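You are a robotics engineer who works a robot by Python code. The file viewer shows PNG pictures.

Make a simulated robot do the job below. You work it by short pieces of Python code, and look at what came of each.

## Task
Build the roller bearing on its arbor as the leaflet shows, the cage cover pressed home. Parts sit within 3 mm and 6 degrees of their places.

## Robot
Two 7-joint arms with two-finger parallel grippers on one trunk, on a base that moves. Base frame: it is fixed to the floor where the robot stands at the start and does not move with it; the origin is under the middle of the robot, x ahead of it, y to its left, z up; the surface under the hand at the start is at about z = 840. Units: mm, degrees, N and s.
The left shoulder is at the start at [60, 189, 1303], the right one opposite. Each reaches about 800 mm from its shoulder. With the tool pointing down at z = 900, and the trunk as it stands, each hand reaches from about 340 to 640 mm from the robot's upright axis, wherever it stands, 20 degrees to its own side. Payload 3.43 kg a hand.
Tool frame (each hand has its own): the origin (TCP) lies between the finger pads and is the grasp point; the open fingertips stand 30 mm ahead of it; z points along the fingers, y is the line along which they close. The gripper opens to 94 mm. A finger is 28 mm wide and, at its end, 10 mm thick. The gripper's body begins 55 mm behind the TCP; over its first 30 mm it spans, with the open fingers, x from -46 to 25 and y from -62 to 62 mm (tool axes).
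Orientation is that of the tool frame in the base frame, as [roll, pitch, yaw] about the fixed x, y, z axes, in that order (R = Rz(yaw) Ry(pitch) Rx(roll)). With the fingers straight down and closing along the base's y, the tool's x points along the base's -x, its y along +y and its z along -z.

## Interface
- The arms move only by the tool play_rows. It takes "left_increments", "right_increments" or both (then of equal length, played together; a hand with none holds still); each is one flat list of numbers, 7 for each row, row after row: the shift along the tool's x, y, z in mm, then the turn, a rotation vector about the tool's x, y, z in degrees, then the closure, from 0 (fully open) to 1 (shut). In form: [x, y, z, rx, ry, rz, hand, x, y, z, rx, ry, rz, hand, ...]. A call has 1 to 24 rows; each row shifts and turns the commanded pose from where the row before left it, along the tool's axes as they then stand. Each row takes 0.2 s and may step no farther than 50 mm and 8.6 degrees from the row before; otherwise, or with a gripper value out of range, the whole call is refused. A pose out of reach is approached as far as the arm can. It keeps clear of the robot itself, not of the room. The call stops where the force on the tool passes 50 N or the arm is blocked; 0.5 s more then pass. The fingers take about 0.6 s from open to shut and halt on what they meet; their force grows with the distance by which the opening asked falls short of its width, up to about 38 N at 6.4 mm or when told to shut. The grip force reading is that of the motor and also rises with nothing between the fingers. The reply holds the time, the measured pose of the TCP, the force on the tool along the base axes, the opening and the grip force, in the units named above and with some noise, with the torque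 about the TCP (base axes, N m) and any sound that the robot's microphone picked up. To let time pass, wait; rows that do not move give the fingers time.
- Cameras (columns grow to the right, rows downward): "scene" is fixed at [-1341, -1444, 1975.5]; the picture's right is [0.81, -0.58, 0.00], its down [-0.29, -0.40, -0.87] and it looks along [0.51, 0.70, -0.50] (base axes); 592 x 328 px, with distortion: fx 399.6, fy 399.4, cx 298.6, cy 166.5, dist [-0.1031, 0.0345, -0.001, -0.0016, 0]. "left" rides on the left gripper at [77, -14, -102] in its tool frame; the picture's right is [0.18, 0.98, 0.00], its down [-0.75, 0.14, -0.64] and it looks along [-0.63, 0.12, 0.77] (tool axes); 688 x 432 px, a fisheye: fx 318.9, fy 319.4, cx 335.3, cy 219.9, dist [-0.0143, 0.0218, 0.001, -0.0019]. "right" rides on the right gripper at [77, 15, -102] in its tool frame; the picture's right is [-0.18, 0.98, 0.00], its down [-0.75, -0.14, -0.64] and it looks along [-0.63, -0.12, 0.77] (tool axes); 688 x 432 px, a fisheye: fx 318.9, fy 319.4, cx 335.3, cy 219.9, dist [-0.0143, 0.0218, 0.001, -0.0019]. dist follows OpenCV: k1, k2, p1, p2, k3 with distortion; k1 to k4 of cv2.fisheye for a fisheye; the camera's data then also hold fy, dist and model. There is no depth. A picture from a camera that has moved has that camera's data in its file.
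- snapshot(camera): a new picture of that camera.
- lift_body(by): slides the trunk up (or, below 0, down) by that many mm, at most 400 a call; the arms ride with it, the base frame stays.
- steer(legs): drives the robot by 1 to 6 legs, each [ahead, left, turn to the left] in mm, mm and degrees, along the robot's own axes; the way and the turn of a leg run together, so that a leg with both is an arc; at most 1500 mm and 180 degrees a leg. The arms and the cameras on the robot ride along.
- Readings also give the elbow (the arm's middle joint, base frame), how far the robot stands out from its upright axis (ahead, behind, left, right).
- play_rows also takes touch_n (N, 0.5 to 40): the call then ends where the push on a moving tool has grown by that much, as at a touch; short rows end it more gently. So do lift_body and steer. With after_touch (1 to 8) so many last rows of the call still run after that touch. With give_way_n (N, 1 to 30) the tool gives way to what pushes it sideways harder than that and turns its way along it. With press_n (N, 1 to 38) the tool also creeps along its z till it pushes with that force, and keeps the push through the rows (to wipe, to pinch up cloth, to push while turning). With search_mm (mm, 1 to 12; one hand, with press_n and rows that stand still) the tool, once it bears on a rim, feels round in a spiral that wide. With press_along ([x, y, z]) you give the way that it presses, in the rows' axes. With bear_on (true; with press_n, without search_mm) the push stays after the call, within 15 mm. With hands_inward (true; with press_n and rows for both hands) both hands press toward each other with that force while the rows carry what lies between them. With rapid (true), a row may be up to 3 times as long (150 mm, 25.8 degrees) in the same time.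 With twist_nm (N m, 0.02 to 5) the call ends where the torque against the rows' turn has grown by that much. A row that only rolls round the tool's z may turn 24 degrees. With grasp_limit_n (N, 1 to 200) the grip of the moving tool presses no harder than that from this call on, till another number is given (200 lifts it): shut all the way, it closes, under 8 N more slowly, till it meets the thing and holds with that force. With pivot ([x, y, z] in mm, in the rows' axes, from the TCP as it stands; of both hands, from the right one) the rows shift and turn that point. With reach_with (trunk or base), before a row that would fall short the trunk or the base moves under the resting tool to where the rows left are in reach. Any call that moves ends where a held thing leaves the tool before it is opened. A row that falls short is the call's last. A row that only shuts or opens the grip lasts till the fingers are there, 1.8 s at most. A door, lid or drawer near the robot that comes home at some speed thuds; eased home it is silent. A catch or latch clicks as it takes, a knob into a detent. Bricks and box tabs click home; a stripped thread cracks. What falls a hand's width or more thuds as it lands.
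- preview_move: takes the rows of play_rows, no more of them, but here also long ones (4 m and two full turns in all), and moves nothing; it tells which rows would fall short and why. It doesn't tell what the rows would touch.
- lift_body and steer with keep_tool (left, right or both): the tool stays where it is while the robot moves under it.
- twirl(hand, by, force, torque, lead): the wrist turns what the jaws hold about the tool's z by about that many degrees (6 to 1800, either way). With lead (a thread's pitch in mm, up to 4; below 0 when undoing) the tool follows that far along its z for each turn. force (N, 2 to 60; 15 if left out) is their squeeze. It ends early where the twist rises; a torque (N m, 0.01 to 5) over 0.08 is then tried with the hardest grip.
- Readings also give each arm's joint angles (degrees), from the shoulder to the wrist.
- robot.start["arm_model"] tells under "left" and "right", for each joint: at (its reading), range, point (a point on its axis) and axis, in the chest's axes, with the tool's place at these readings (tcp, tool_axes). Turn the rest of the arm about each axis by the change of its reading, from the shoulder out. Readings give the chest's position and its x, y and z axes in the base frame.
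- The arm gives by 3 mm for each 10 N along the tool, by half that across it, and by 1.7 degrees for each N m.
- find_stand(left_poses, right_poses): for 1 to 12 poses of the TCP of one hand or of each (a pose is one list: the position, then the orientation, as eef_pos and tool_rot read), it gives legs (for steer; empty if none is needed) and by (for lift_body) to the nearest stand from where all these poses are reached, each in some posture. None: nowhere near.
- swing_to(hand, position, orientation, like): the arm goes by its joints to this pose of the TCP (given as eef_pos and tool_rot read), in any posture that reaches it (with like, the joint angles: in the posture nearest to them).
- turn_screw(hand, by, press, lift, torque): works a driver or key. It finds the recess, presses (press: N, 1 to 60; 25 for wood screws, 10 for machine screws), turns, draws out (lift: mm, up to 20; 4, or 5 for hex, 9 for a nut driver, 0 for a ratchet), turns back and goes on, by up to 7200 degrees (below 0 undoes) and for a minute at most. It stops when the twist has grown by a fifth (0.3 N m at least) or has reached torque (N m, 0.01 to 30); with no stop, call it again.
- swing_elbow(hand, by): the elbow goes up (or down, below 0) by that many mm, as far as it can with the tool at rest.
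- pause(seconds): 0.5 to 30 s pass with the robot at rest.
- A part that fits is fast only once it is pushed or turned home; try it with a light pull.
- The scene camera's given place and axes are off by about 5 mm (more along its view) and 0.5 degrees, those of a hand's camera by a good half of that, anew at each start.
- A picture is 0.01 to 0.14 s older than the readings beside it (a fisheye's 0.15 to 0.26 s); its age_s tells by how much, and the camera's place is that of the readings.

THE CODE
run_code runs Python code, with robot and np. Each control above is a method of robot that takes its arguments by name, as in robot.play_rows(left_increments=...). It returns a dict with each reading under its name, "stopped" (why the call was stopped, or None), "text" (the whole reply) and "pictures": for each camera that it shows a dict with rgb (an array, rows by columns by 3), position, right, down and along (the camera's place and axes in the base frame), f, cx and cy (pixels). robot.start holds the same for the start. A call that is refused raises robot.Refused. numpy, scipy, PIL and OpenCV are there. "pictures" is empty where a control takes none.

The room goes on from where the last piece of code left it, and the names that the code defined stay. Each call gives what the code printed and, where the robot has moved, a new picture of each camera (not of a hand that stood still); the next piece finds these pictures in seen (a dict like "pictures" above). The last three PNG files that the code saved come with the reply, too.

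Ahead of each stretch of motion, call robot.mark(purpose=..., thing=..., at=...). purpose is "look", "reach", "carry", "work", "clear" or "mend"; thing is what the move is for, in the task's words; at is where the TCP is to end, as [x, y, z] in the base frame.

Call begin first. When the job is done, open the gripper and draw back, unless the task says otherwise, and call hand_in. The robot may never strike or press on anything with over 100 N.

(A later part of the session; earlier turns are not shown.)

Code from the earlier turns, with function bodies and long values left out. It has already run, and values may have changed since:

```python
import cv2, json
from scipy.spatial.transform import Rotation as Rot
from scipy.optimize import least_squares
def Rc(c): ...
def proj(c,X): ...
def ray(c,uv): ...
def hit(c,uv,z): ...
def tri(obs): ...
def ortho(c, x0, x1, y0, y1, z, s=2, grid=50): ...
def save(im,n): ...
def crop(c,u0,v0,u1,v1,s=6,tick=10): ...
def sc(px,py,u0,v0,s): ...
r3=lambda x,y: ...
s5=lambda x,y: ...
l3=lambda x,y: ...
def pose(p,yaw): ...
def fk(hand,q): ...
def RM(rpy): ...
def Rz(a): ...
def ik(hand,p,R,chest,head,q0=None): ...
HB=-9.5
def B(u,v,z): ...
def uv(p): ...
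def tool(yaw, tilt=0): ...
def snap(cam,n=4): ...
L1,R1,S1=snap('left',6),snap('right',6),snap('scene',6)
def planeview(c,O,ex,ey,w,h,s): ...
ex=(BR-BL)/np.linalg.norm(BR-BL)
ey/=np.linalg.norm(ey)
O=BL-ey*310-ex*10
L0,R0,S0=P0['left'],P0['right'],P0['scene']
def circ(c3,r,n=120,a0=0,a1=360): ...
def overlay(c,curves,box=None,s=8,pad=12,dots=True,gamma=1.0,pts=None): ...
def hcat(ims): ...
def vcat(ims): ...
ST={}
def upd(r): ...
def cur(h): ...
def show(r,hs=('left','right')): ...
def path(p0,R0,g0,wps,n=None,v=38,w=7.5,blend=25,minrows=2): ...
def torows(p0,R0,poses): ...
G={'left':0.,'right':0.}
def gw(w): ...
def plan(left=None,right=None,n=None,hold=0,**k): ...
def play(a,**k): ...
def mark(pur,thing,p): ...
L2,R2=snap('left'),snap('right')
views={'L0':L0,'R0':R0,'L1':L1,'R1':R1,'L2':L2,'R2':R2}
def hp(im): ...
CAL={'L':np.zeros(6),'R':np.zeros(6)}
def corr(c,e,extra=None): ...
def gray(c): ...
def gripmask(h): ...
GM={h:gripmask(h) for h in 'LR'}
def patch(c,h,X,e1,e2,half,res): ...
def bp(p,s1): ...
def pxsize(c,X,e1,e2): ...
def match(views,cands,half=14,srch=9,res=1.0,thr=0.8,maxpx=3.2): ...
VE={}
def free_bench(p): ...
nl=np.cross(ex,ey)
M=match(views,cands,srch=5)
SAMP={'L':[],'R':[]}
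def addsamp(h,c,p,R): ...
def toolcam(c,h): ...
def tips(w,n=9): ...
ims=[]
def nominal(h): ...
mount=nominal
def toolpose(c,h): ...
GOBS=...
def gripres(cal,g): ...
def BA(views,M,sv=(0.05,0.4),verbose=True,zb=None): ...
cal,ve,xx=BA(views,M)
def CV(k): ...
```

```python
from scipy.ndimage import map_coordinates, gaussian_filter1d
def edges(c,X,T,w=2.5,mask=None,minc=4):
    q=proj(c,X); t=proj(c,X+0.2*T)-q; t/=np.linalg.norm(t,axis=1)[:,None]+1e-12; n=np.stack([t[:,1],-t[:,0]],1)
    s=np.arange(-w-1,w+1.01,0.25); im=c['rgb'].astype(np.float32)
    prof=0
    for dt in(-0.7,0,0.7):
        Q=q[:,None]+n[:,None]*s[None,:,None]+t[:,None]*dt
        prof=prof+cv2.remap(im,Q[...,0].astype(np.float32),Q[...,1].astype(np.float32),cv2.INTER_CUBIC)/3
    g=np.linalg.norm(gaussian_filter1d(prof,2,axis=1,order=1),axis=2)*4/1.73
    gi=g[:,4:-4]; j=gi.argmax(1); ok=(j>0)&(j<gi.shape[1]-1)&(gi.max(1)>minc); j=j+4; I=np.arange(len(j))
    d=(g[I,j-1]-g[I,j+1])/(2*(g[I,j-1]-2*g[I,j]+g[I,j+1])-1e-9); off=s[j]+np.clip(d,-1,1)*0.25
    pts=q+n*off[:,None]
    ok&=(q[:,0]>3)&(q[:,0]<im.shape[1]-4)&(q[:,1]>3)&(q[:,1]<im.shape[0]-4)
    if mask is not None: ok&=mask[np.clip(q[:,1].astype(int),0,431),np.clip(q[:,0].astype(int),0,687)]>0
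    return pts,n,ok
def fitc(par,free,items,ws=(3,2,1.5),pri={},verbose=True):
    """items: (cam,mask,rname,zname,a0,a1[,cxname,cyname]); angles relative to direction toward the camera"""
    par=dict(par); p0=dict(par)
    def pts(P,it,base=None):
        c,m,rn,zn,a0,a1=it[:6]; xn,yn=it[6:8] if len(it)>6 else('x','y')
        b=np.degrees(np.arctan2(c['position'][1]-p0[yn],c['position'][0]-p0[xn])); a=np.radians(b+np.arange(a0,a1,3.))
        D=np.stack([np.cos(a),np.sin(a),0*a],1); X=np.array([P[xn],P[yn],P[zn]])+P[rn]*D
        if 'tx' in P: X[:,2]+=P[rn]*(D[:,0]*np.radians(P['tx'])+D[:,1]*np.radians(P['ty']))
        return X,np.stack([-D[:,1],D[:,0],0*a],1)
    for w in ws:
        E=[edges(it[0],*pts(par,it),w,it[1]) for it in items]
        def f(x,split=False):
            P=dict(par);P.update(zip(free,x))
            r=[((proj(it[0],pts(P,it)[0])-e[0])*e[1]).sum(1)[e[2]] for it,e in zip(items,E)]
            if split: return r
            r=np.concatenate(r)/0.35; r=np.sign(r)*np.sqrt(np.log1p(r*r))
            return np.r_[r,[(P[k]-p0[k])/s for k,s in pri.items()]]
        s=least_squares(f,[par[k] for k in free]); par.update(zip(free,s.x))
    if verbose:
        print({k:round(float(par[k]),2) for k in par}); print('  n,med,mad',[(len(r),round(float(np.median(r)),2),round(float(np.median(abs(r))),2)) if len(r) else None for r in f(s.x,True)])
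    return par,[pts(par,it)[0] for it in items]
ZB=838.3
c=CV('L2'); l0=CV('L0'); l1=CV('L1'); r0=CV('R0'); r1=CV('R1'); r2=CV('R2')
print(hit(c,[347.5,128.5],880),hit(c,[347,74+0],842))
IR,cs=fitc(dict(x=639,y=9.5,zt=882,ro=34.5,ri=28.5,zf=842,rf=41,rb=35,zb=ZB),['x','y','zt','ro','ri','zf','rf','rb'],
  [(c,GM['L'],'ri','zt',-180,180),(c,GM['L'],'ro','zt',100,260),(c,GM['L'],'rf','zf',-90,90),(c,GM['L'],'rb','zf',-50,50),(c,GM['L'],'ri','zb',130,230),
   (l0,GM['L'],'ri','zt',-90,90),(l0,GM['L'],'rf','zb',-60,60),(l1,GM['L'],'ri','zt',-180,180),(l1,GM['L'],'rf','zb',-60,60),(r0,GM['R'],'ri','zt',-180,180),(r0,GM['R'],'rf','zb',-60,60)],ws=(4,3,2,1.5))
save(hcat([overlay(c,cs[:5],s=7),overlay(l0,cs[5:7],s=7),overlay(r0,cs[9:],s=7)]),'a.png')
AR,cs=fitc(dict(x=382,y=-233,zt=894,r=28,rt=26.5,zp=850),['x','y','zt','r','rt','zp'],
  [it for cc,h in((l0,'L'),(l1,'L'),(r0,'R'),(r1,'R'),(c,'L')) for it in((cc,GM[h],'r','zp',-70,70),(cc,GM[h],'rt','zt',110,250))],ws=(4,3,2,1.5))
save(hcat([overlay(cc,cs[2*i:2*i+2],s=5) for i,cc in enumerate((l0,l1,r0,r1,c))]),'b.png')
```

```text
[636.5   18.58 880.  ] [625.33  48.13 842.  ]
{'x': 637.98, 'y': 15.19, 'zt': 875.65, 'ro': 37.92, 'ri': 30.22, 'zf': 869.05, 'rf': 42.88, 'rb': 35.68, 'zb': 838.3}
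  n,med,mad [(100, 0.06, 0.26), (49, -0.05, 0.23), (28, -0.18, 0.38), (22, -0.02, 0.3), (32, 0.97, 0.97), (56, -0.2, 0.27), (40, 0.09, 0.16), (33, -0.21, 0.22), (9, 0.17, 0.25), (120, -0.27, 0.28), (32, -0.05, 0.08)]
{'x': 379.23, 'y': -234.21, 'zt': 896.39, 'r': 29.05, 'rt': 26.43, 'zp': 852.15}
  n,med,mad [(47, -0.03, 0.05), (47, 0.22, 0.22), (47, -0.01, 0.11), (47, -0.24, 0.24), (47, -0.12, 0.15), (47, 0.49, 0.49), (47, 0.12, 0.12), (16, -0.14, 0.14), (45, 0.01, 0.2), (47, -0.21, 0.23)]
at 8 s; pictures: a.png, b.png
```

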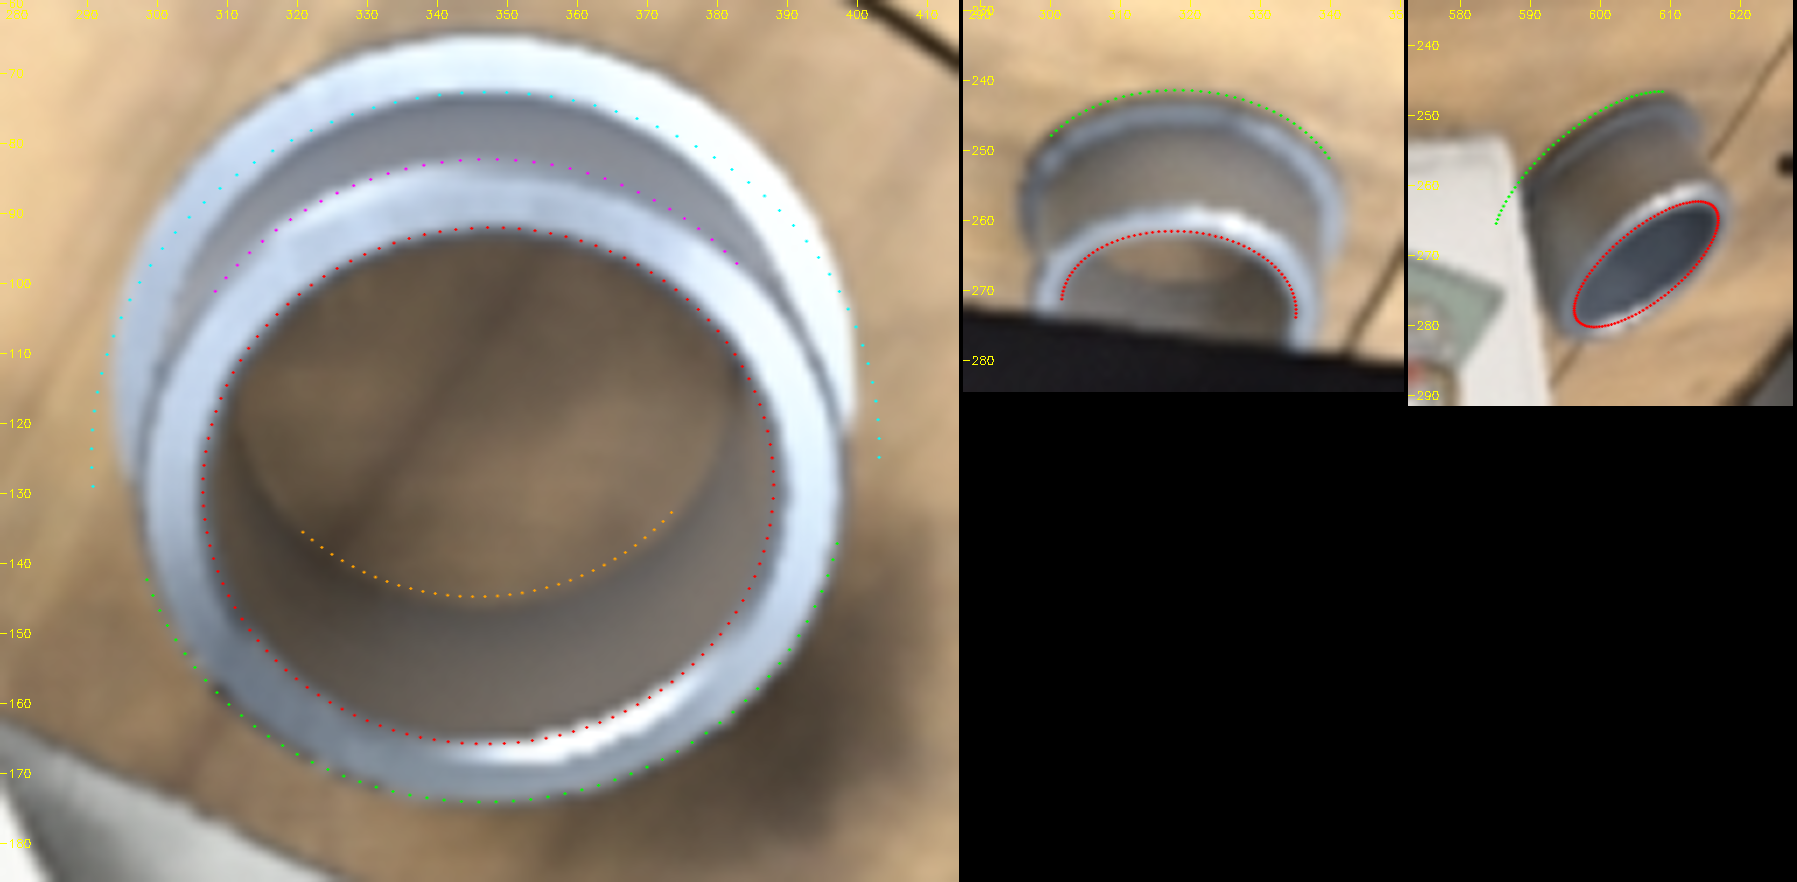

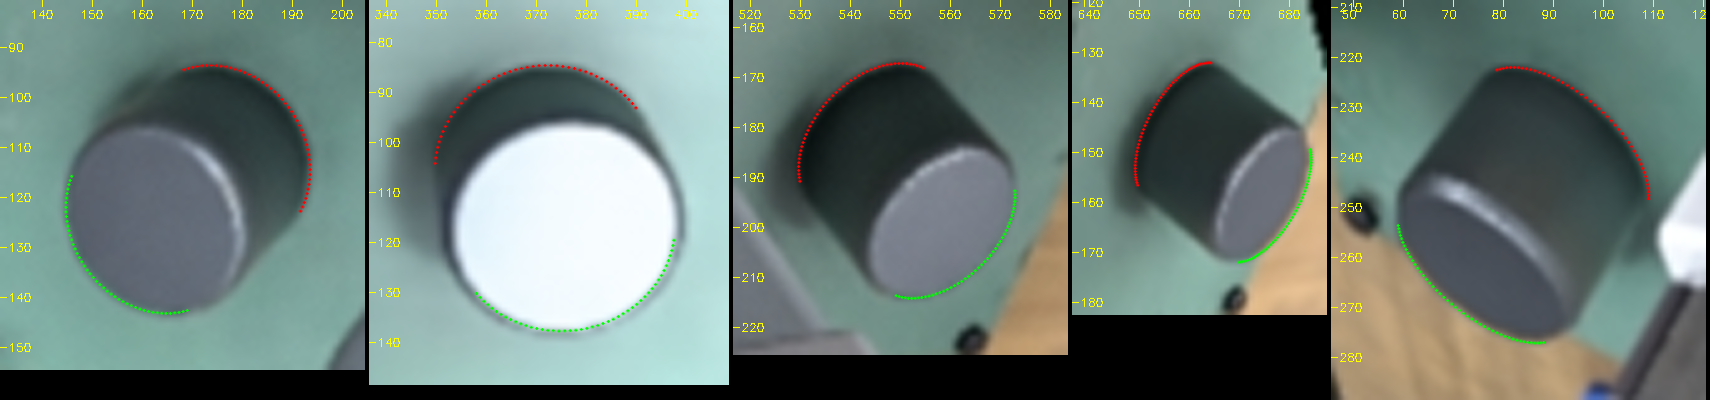

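```python
IR,cs=fitc(dict(x=638,y=15.2,zt=876,ro=37.8,ri=30.3,zf=843,rf=44,rb=38,zb=ZB,rib=30.3),['x','y','zt','ro','ri','zf','rf','rb','rib'],
  [(c,GM['L'],'ri','zt',-80,80),(c,GM['L'],'ro','zt',100,260),(c,GM['L'],'rf','zf',-90,90),(c,GM['L'],'rb','zf',-50,50),(c,GM['L'],'rib','zb',130,230),
   (l0,GM['L'],'ri','zt',-90,90),(l0,GM['L'],'rf','zb',-60,60),(l1,GM['L'],'ri','zt',-80,80),(l1,GM['L'],'rf','zb',-60,60),(r0,GM['R'],'ri','zt',-80,80),(r0,GM['R'],'rf','zb',-60,60)],ws=(3,2,1.5))
OR,cs2=fitc(dict(x=401,y=20,zt=880,ro=71,ri=58,zb=ZB),['x','y','zt','ro','ri'],
  [it for cc,h in((l0,'L'),(l1,'L'),(r0,'R'),(c,'L')) for it in((cc,GM[h],'ro','zt',100,260),(cc,GM[h],'ri','zt',-80,80),(cc,GM[h],'ro','zb',-60,60))],ws=(4,3,2,1.5))
save(vcat([hcat([overlay(c,cs[:5],s=5),overlay(l0,cs[5:7],s=7),overlay(r0,cs[9:],s=7)]),hcat([overlay(cc,cs2[3*i:3*i+3],s=3) for i,cc in enumerate((l0,l1,r0,c))])]),'a.png')
# cage prong top corners in R2 (crop 270,65, x6)
q=lambda x,y: sc(x,y,270,65,6)
tops=[[(453,145),(585,150),(555,227),(467,220)],[(752,247),(820,330),(752,357),(700,298)],[(860,478),(838,593),(775,565),(778,492)],[(756,710),(657,775),(637,727),(700,680)],[(512,817),(385,808),(413,757),(492,757)],[(250,755),(162,680),(228,660),(290,705)],[(100,548),(93,430),(172,457),(165,535)],[(175,287),(265,213),(312,265),(238,325)]]
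for z in (865,870,875):
    H=np.array([[hit(r2,q(*p),z) for p in t] for t in tops]); C=H.reshape(-1,3).mean(0); d=H-C
    print(z,C,'ro',np.hypot(d[:,:2,0],d[:,:2,1]).mean(),'ri',np.hypot(d[:,2:,0],d[:,2:,1]).mean(),'wo',np.linalg.norm(H[:,0]-H[:,1],axis=1).mean(),'wi',np.linalg.norm(H[:,2]-H[:,3],axis=1).mean(),'ang',np.degrees(np.arctan2(d.mean(1)[:,1],d.mean(1)[:,0]))%45)
CG,cs=fitc(dict(x=568,y=-565,ri=41,ro=55,zr=843,zb=ZB),['x','y','ri','ro'],[(r2,GM['R'],'ri','zr',-70,70),(r2,GM['R'],'ri','zb',110,250),(r2,GM['R'],'ro','zb',-50,50),(l0,GM['L'],'ro','zb',-40,70)],ws=(5,4,3,2))
save(hcat([overlay(r2,cs[:3],s=6,pad=25),overlay(l0,cs[3:],s=8,pad=25)]),'b.png')
```

```text
{'x': 638.58, 'y': 14.87, 'zt': 876.54, 'ro': 36.84, 'ri': 31.06, 'zf': 844.98, 'rf': 44.0, 'rb': 37.86, 'zb': 838.3, 'rib': 30.55}
  n,med,mad [(54, 0.02, 0.11), (54, -0.0, 0.2), (60, 0.05, 0.1), (34, 0.02, 0.11), (32, -0.01, 0.08), (54, -0.02, 0.11), (40, -0.15, 0.18), (15, -0.04, 0.12), (9, 0.01, 0.13), (50, -0.04, 0.19), (32, -0.22, 0.22)]
{'x': 399.27, 'y': 26.02, 'zt': 876.09, 'ro': 71.14, 'ri': 57.18, 'zb': 838.3}
  n,med,mad [(54, 0.17, 0.23), (54, 0.06, 0.15), (36, 0.22, 0.29), (53, -0.13, 0.15), (54, -0.13, 0.14), (24, -0.1, 0.12), (48, -0.07, 0.09), (54, -0.02, 0.12), (21, -0.2, 0.2), (26, 0.06, 0.16), (33, 0.15, 0.21), (17, -0.24, 0.24)]
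865 [ 577.29 -560.1   865.  ] ro 56.84245834476967 ri 45.77930020218718 wo 18.87160427616999 wi 12.750462668109229 ang [21.19 21.27 22.14 22.31 21.19 21.72 21.78 21.63]
870 [ 574.77 -559.47  870.  ] ro 55.71773433584884 ri 44.873479455718154 wo 18.49819772349202 wi 12.498173236841328 ang [21.19 21.27 22.14 22.31 21.19 21.72 21.78 21.63]
875 [ 572.26 -558.83  875.  ] ro 54.593010326928024 ri 43.96765870924915 wo 18.124791170814024 wi 12.245883805573444 ang [21.19 21.27 22.14 22.31 21.19 21.72 21.78 21.63]
{'x': 568.48, 'y': -562.07, 'ri': 43.21, 'ro': 49.38, 'zr': 843.0, 'zb': 838.3}
  n,med,mad [(30, -0.05, 0.65), (21, 0.09, 0.86), (21, -0.11, 0.46), (29, 0.13, 0.56)]
at 8 s; pictures: a.png, b.png
```

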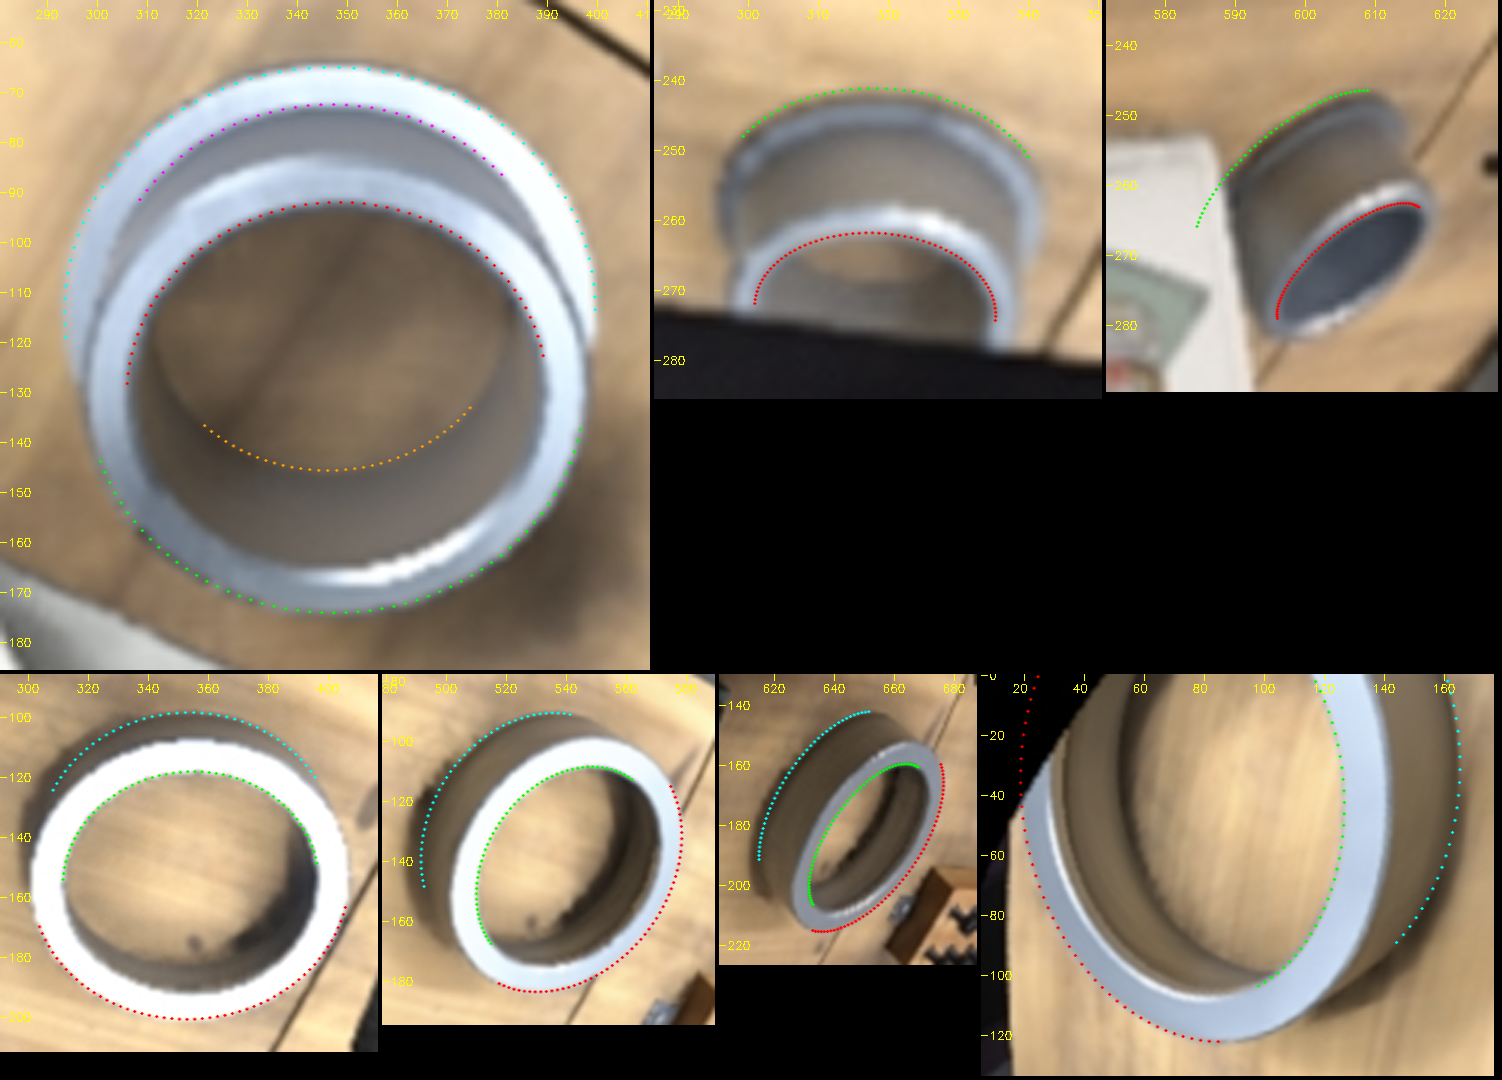

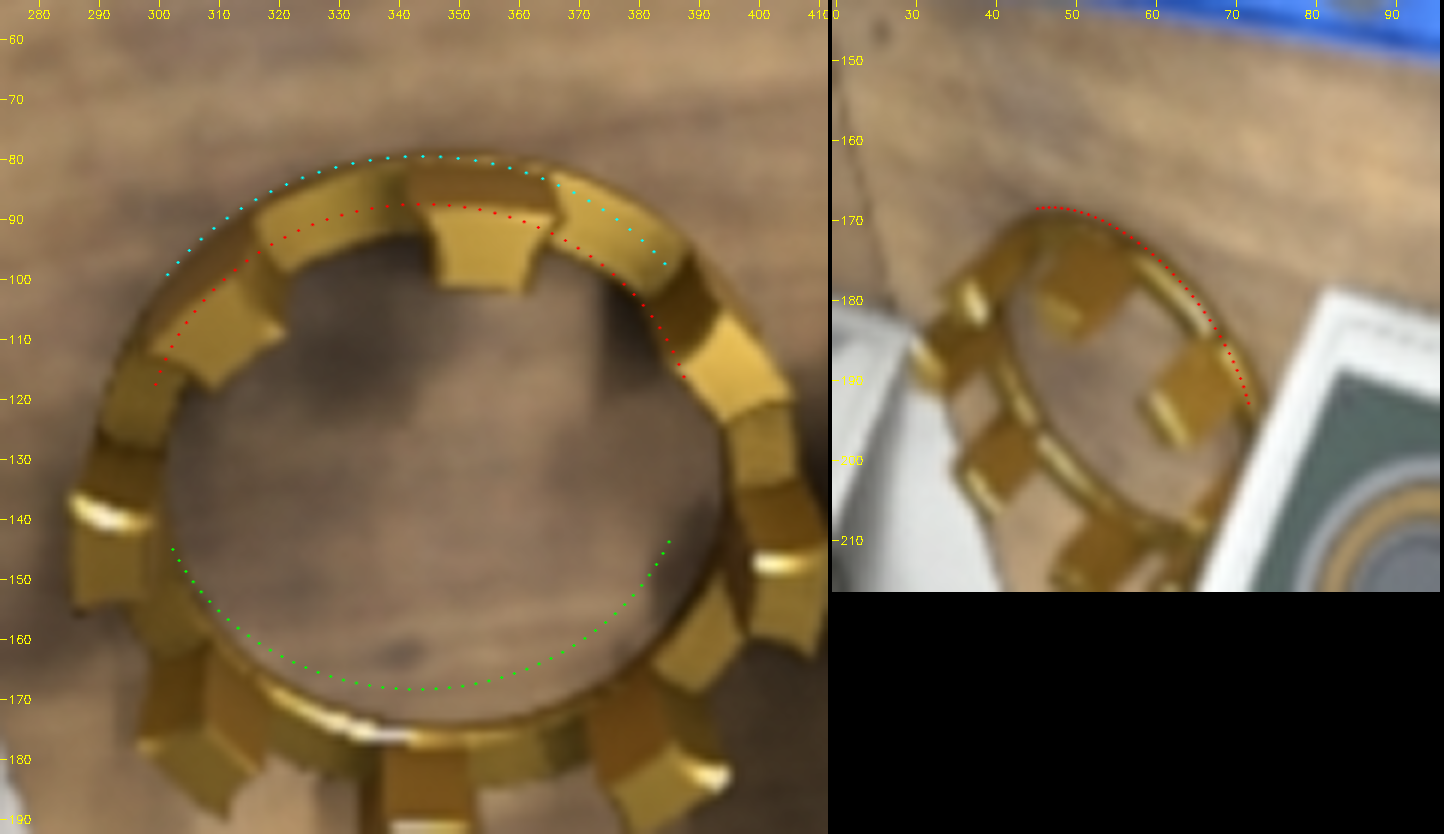

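```python
CG,cs=fitc(dict(x=577,y=-560,ri=44.5,ro=57,zr=843,zb=ZB),['x','y','ri','ro','zr'],[(r2,GM['R'],'ri','zr',-85,85),(r2,GM['R'],'ri','zb',100,260),(r2,GM['R'],'ro','zb',-50,50),(l0,GM['L'],'ro','zb',-40,70),(l0,GM['L'],'ri','zb',130,230)],ws=(3,2,1.5))
save(hcat([overlay(r2,cs[:3],s=6,pad=25),overlay(l0,cs[3:],s=8,pad=25)]),'a.png')
for z in (845,850,855,860):
    Ho=np.array([hit(r2,q(*p),z) for p in [(340,1170),(370,1070),(470,990),(640,945),(780,985),(860,1050),(887,1120)]])
    Hi=np.array([hit(r2,q(*p),z) for p in [(432,1170),(445,1110),(520,1042),(640,1018),(730,1040),(790,1090),(810,1130)]])
    s=least_squares(lambda x:np.r_[np.hypot(*(Ho[:,:2]-x[:2]).T)-x[2],np.hypot(*(Hi[:,:2]-x[:2]).T)-x[3]],[700,-560,55,40]); print(z,s.x,uv(np.r_[s.x[:2],z]),np.abs(s.fun).max())
save(vcat([hcat([crop(L1,130,75,280,165,5),crop(R0,322,168,465,258,5)]),hcat([crop(L0,15,78,120,160,6),crop(R1,500,140,620,222,6)])]),'b.png')
```

```text
{'x': 574.78, 'y': -559.83, 'ri': 44.66, 'ro': 55.8, 'zr': 842.86, 'zb': 838.3}
  n,med,mad [(35, 0.03, 0.27), (36, 0.0, 0.13), (28, -0.03, 0.26), (26, 0.01, 0.07), (34, 0.06, 0.33)]
845 [ 738.97 -582.23   57.18   39.6 ] [ 824.93 -452.28  845.  ] 1.287521972697391
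850 [ 733.67 -581.23   56.13   38.88] [ 819.54 -452.17  850.  ] 1.2639145682109287
855 [ 728.37 -580.24   55.09   38.15] [ 814.15 -452.06  855.  ] 1.2403071912598875
860 [ 723.07 -579.24   54.04   37.43] [ 808.76 -451.95  860.  ] 1.216699850043419
at 8 s; pictures: a.png, b.png
```

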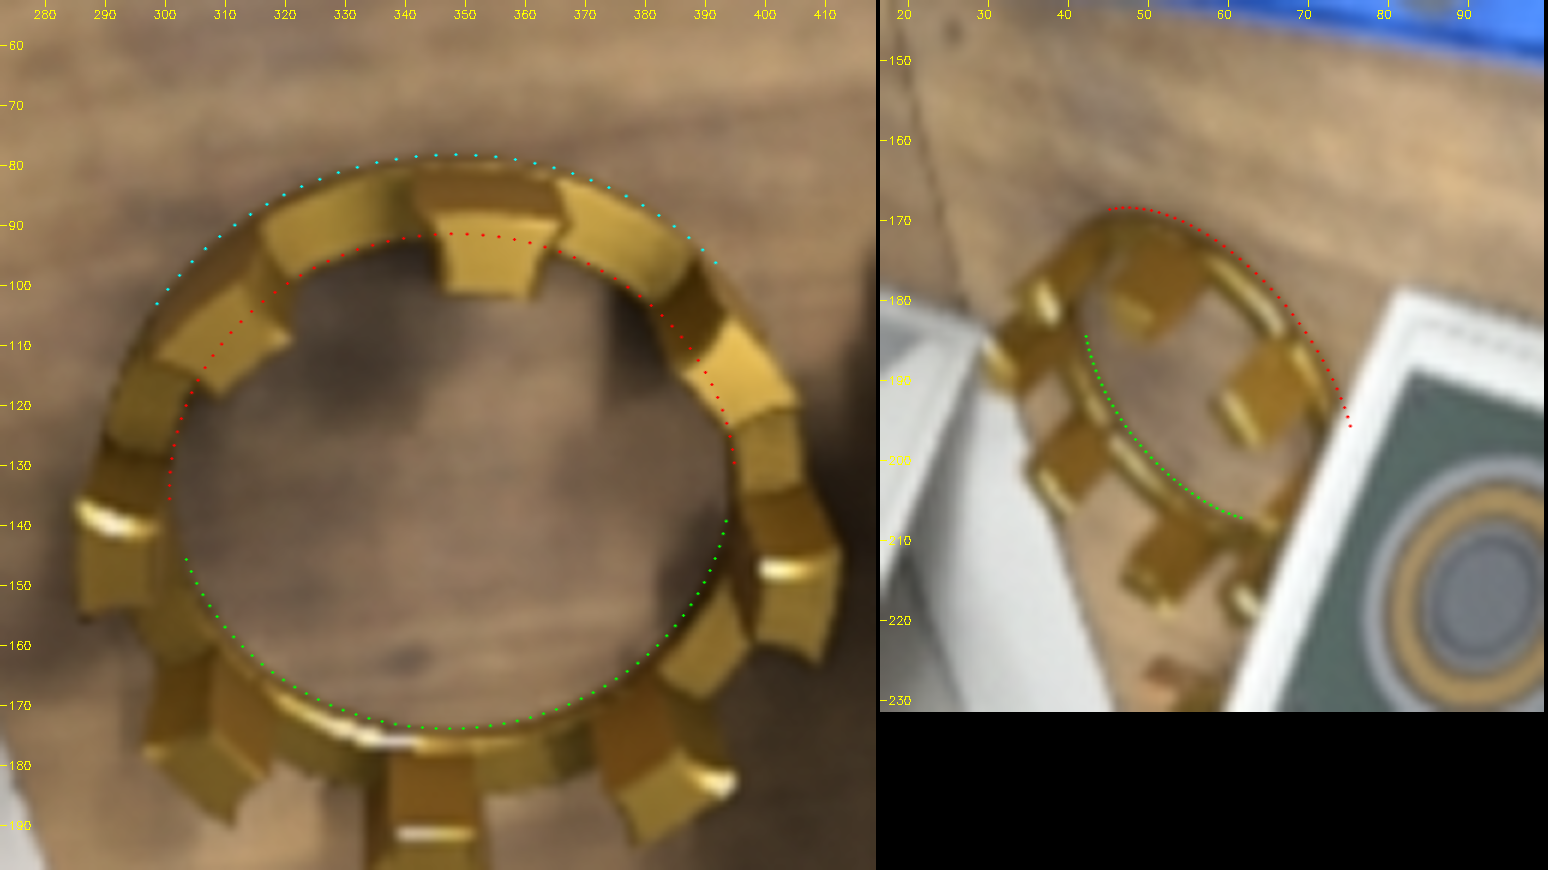

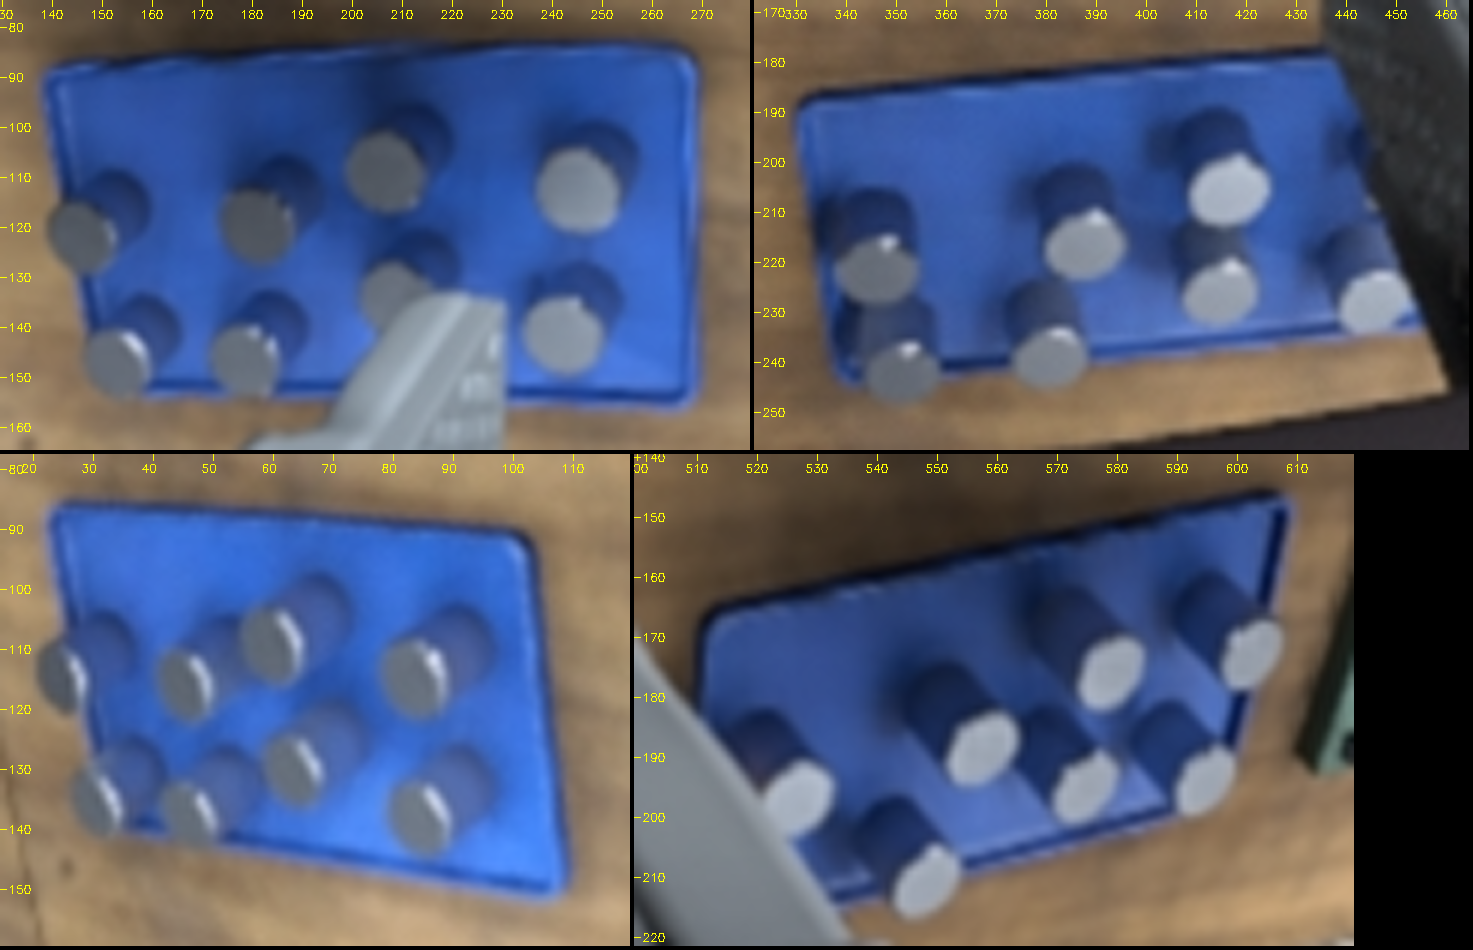

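```python
HN={'left':'L','right':'R'}
DIFF=[]
def rd(h): return np.array(ST[h+'_eef_pos'],float),RM(ST[h+'_tool_rot'])
def cur(h):
    c=robot.snapshot(camera=h)['pictures'][h]; return toolpose(c,HN[h])
def show(r,hs=('left','right')):
    if r.get('stopped'): print('STOPPED:',r['stopped'])
    for h in hs:
        p,R=cur(h); d=rd(h)[0]-p; DIFF.append((h,d))
        print(h,'xyz',p,'uv',uv(p)[:2],'rpy',Rot.from_matrix(R).as_euler('xyz',degrees=True),'rd-cam',d,'\n   F',ST[h+'_wrist_force'],'T',ST[h+'_ft_torque'],'w',ST[h+'_width'],'g',ST[h+'_finger_force'],'q',ST[h+'_joint angles'])
    known=('clock','left_','right_','trunk','robot x','stands','chest','left joints','right joints')
    for l in r['text'].split('\n'):
        if not l.startswith(known): print('  >',l)
    print('t',ST['clock'],'chest z',ST['chest position'][2])
def plan(left=None,right=None,n=None,hold=0,**k):
    W={h:x for h,x in(('left',left),('right',right)) if x is not None}; C={h:cur(h) for h in W}
    if n is None: n=max(len(path(*C[h],G[h],x,**k)) for h,x in W.items())
    out={}
    for h,x in W.items():
        ps=path(*C[h],G[h],x,n=n,**k); ps+= [ps[-1]]*hold
        out[h+'_increments']=torows(*C[h],ps)
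    return out
def look(h,name,n=4):
    views[name]=snap(h,n); return CV(name)
pI=np.array([IR['x'],IR['y'],880.]); RI=tool(HB-70)
mark("reach","inner ring",pI)
r=play(plan(left=[(pI+[0,0,50],RI,0),(pI,RI,0)],v=25))
c=look('left','L3')
cs=[circ([IR['x'],IR['y'],IR['zt']],IR['ri'],60),circ([IR['x'],IR['y'],IR['zf']],44,60)]
save(overlay(c,cs,s=4,pad=40),'a.png')
```

```text
STOPPED: stopped in row 7 (left hand): the force on the tool passed its limit at 52 N (the readings are from after the stop); the commanded pose is now the measured one
left xyz [640.21  12.13 904.16] uv [629.43 117.63] rpy [-175.84    0.91   99.69] rd-cam [0.59 0.27 1.04] 
   F [0.0, -0.2, 0.4] T [0.03, -0.07, 0.01] w 94.1 g 0.1 q [15.7, 65.8, 5.2, 64.0, 1.6, 49.2, -87.8]
  > stops so far: 1, the hardest at 52 N
  > stopped in row 7 (left hand): the force on the tool passed its limit at 52 N (the readings are from after the stop); the commanded pose is now the measured one
t 10.4 chest z 1191.8
at 10 s; hardest force stop 52 N; pictures: scene, left, a.png
```

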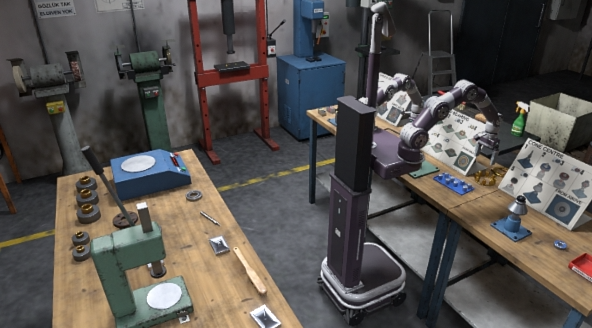

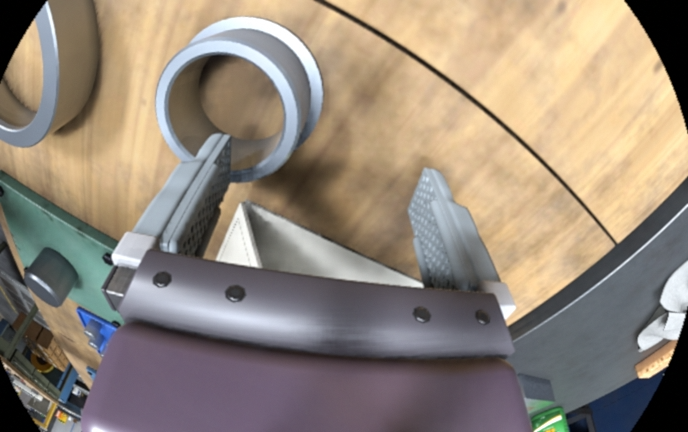

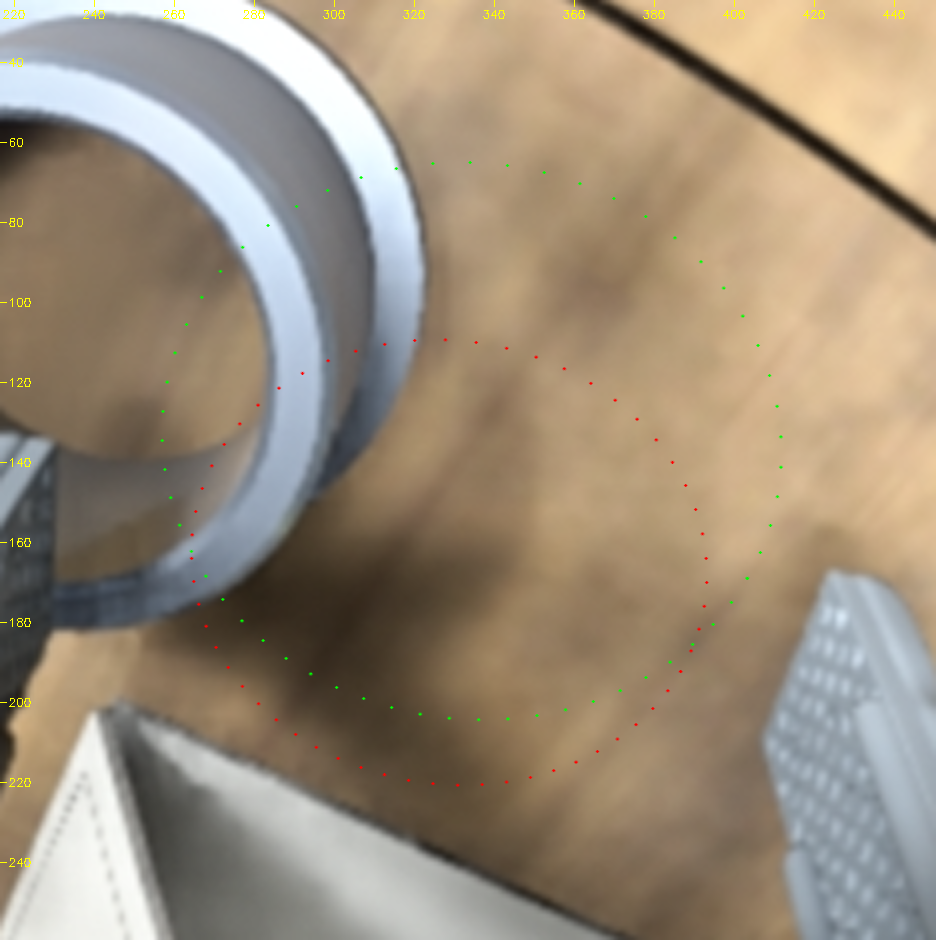

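```python
c3=CV('L3'); c2=CV('L2')
print('leaf BL now',hit(c3,[243,201],ZB),'before',hit(c2,[274,163],ZB))
print('ring top now',hit(c3,[230,112],876.5))
print('arbor top',hit(c3,[45,283],896))
a=plan(left=[(pI+[0,0,50],RI,0),(pI,RI,0)],v=25)
ps=path(*toolpose(L2,'L'),0,[(pI+[0,0,50],RI,0),(pI,RI,0)],v=25)
for p,R,g in ps: print(p,Rot.from_matrix(R).as_euler('xyz',degrees=True))
print(r['text'])
save(hcat([ortho(c2,520,800,-150,150,ZB,2.5),ortho(c3,520,800,-150,150,ZB,2.5)]),'a.png')
S3=snap('scene',6)
save(hcat([crop(S1,360,50,470,170,7),crop(S3,360,50,470,170,7)]),'b.png')
```

```text
leaf BL now [596.28 -53.77 838.3 ] before [594.32 -53.75 838.3 ]
ring top now [586.3   27.84 876.5 ]
arbor top [ 405.1  -197.85  896.  ]
[621.89  22.31 982.63] [179.99   0.01 100.45]
[627.59  19.77 964.65] [180.     0.01 100.47]
[633.5   17.13 944.6 ] [180.     0.   100.49]
[637.25  15.46 924.15] [180.    0.  100.5]
[638.58  14.87 903.26] [180.    0.  100.5]
[638.58  14.87 886.34] [180.    0.  100.5]
[638.58  14.87 880.  ] [180.    0.  100.5]
clock: 10.4
left_eef_pos: [640.8, 12.4, 905.2]
left_tool_rot: [-175.7, 1.0, 99.7]
left_wrist_force: [0.0, -0.2, 0.4]
left_ft_torque: [0.03, -0.07, 0.01]
left_width: 94.1
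left_finger_force: 0.1
left_joint angles: [15.7, 65.8, 5.2, 64.0, 1.6, 49.2, -87.8]
left_elbow: [443.4, -4.9, 1274.5]
right_eef_pos: [521.0, -554.8, 1014.5]
right_tool_rot: [179.9, 0.0, 170.6]
right_wrist_force: [0.4, -0.5, 0.0]
right_ft_torque: [0.0, 0.0, 0.02]
right_width: 94.1
right_finger_force: 0.0
right_joint angles: [8.6, 39.2, 13.9, 80.8, 0.1, 46.1, -8.6]
right_elbow: [313.0, -488.6, 1382.2]
left joints allow a turn about the tool's z of: [80.0, -260.0]
trunk travel left (down, up): [-766.0, 224.0]
robot x, y, heading: [50.1, -211.4, -9.2]
stands out: [617.0, 246.0, 421.0, 321.0]
chest position: [47.8, -216.4, 1191.8]
chest axes: [[0.9868, -0.1621, 0.0003], [0.1621, 0.9868, 0.0006], [-0.0004, -0.0006, 1.0]]
stops so far: 1, the hardest at 52 N
stopped in row 7 (left hand): the force on the tool passed its limit at 52 N (the readings are from after the stop); the commanded pose is now the measured one
at 10 s; pictures: a.png, b.png
```

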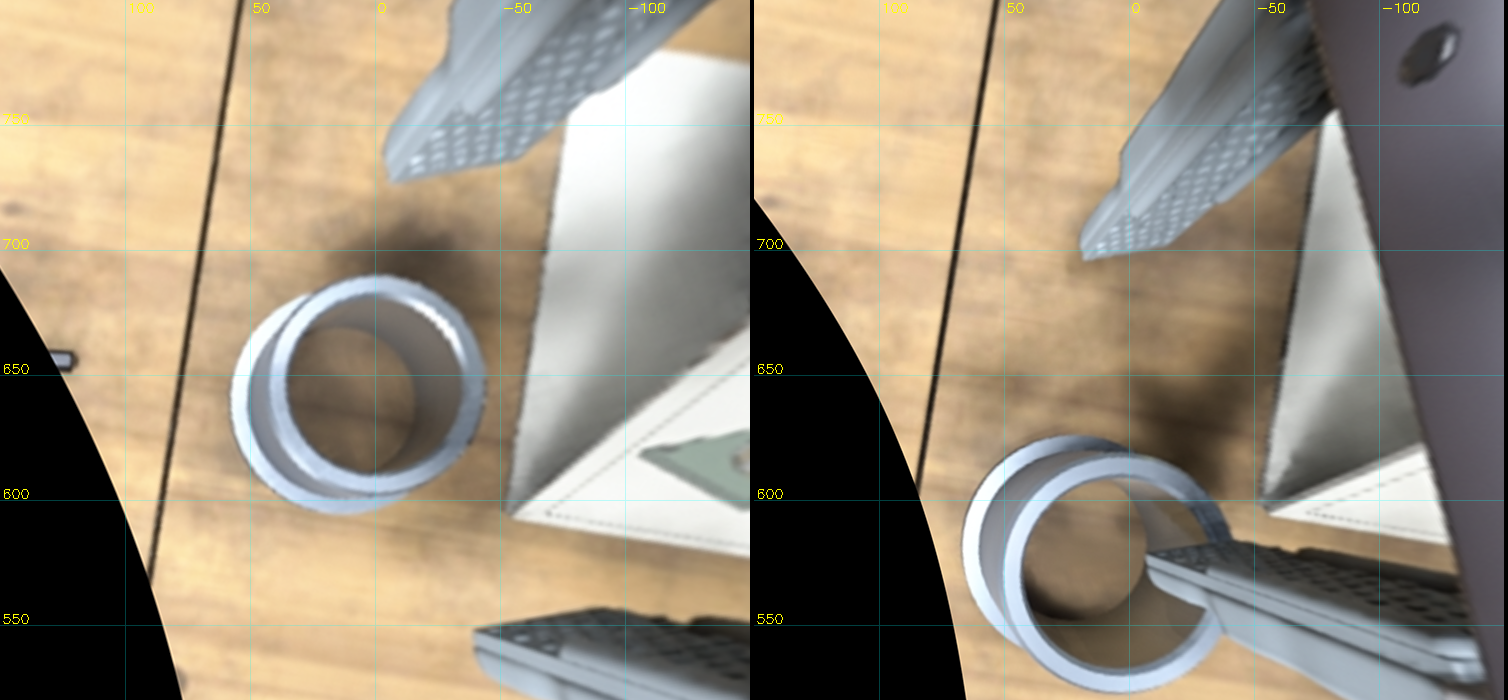

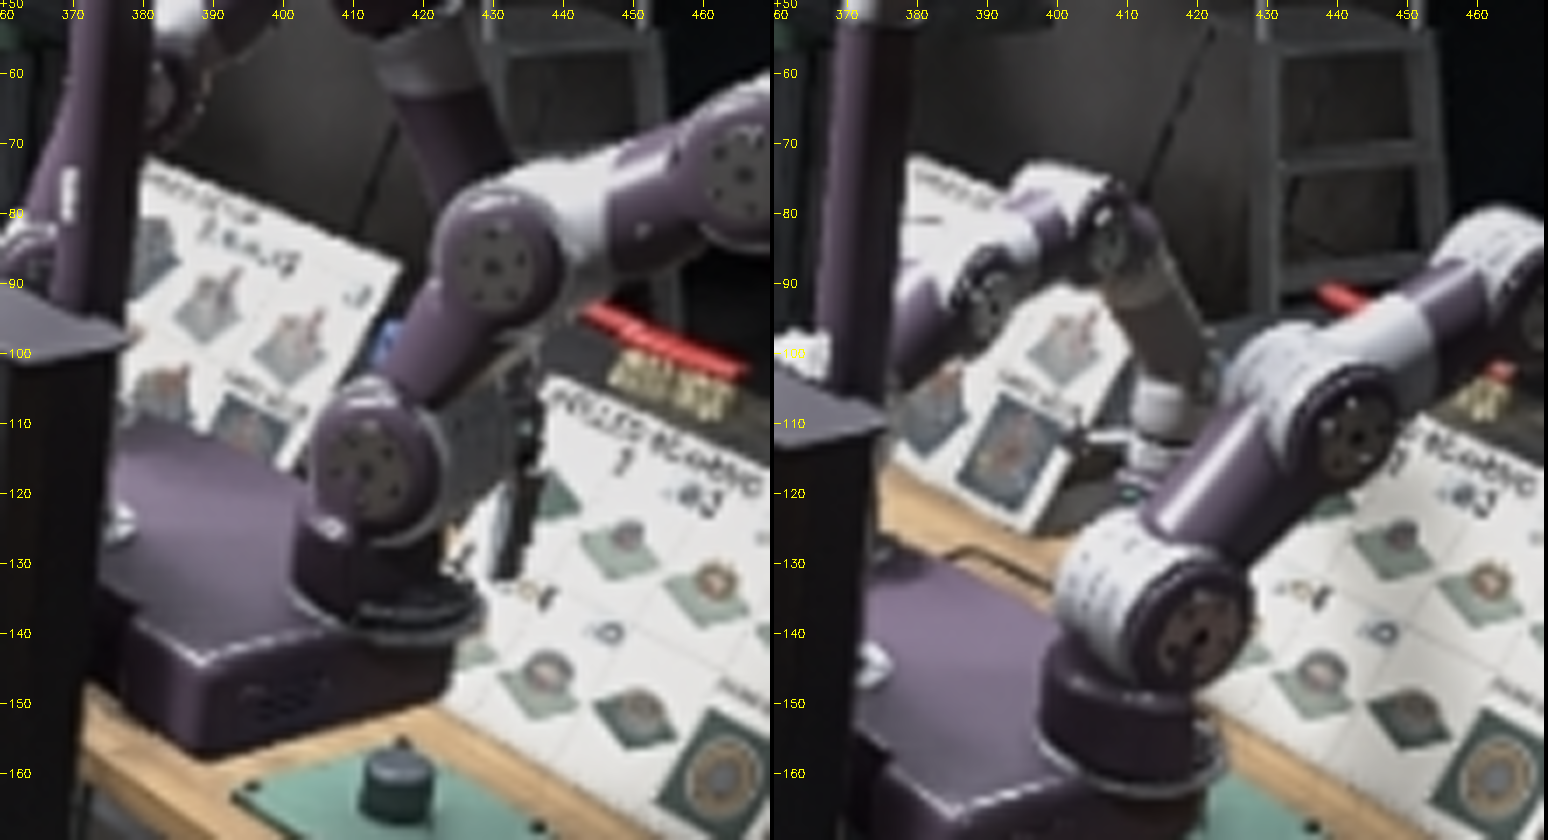

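```python
def fit_inner(c,h,x,y,z0,ws=(8,5,3,2,1.5),freez=False,verbose=True):
    P_=dict(x=x,y=y,zt=z0+38.2,ro=36.85,ri=31.05,zf=z0+6.7,rf=44,rb=37.86,zb=z0,rib=30.5)
    m=GM[h] if isinstance(h,str) else h
    return fitc(P_,['x','y']+(['zt','zf','zb'] if freez else []),[(c,m,'ri','zt',-80,80),(c,m,'ro','zt',100,260),(c,m,'rf','zf',-90,90),(c,m,'rb','zf',-50,50),(c,m,'rib','zb',130,230)],ws=ws,verbose=verbose)
IR3,cs=fit_inner(c3,'L',583,23,ZB,ws=(5,3,2,1.5))
save(overlay(c3,cs,s=5),'a.png')
```

```text
{'x': 582.36, 'y': 23.86, 'zt': 876.5, 'ro': 36.85, 'ri': 31.05, 'zf': 845.0, 'rf': 44.0, 'rb': 37.86, 'zb': 838.3, 'rib': 30.5}
  n,med,mad [(53, 0.28, 0.28), (36, -0.97, 0.97), (59, -0.32, 0.32), (34, -0.15, 0.15), (22, 0.34, 0.35)]
at 10 s; pictures: a.png
```

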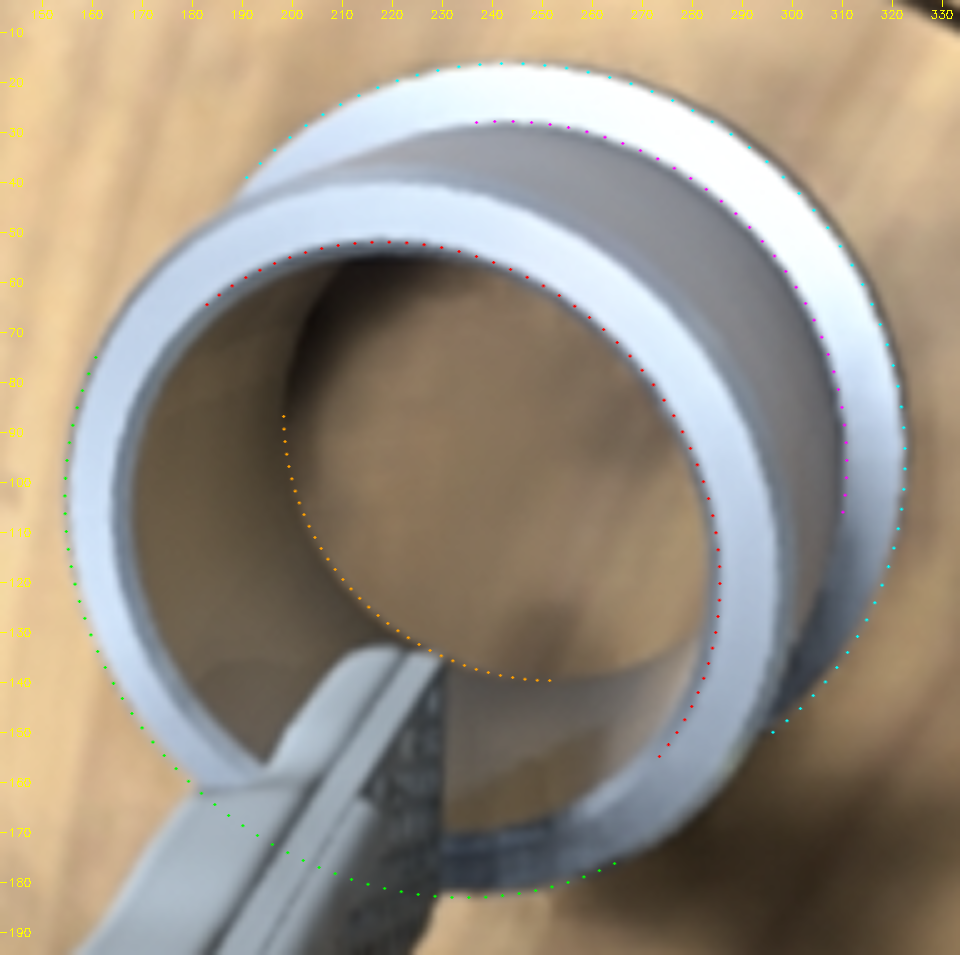

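```python
pI=np.array([IR3['x'],IR3['y'],880.])
p,R=cur('left')
mark("mend","inner ring",pI+[0,0,35])
r=play(plan(left=[(p+[-4,0,20],RI,0),(pI+[0,0,42],RI,0),(pI+[0,0,35],RI,0)],v=22,blend=8))
c4=look('left','L4')
IR4,cs=fit_inner(c4,'L',pI[0],pI[1],ZB,ws=(4,3,2,1.5))
save(overlay(c4,cs,s=5),'a.png')
```

```text
left xyz [586.33  25.59 912.78] uv [574.07 122.02] rpy [177.88  -0.47 100.86] rd-cam [1.47 0.11 2.62] 
   F [0.0, 0.9, -0.1] T [-0.01, 0.0, -0.05] w 94.1 g 0.0 q [17.3, 48.9, 15.0, 85.8, -1.1, 28.0, -86.1]
  > stops so far: 1, the hardest at 52 N
t 12.4 chest z 1192.8
{'x': 580.62, 'y': 24.21, 'zt': 876.5, 'ro': 36.85, 'ri': 31.05, 'zf': 845.0, 'rf': 44.0, 'rb': 37.86, 'zb': 838.3, 'rib': 30.5}
  n,med,mad [(54, 0.13, 0.13), (54, -0.69, 0.69), (60, -0.53, 0.53), (34, -0.13, 0.14), (20, -0.28, 0.28)]
at 12 s; pictures: scene, left, a.png
```

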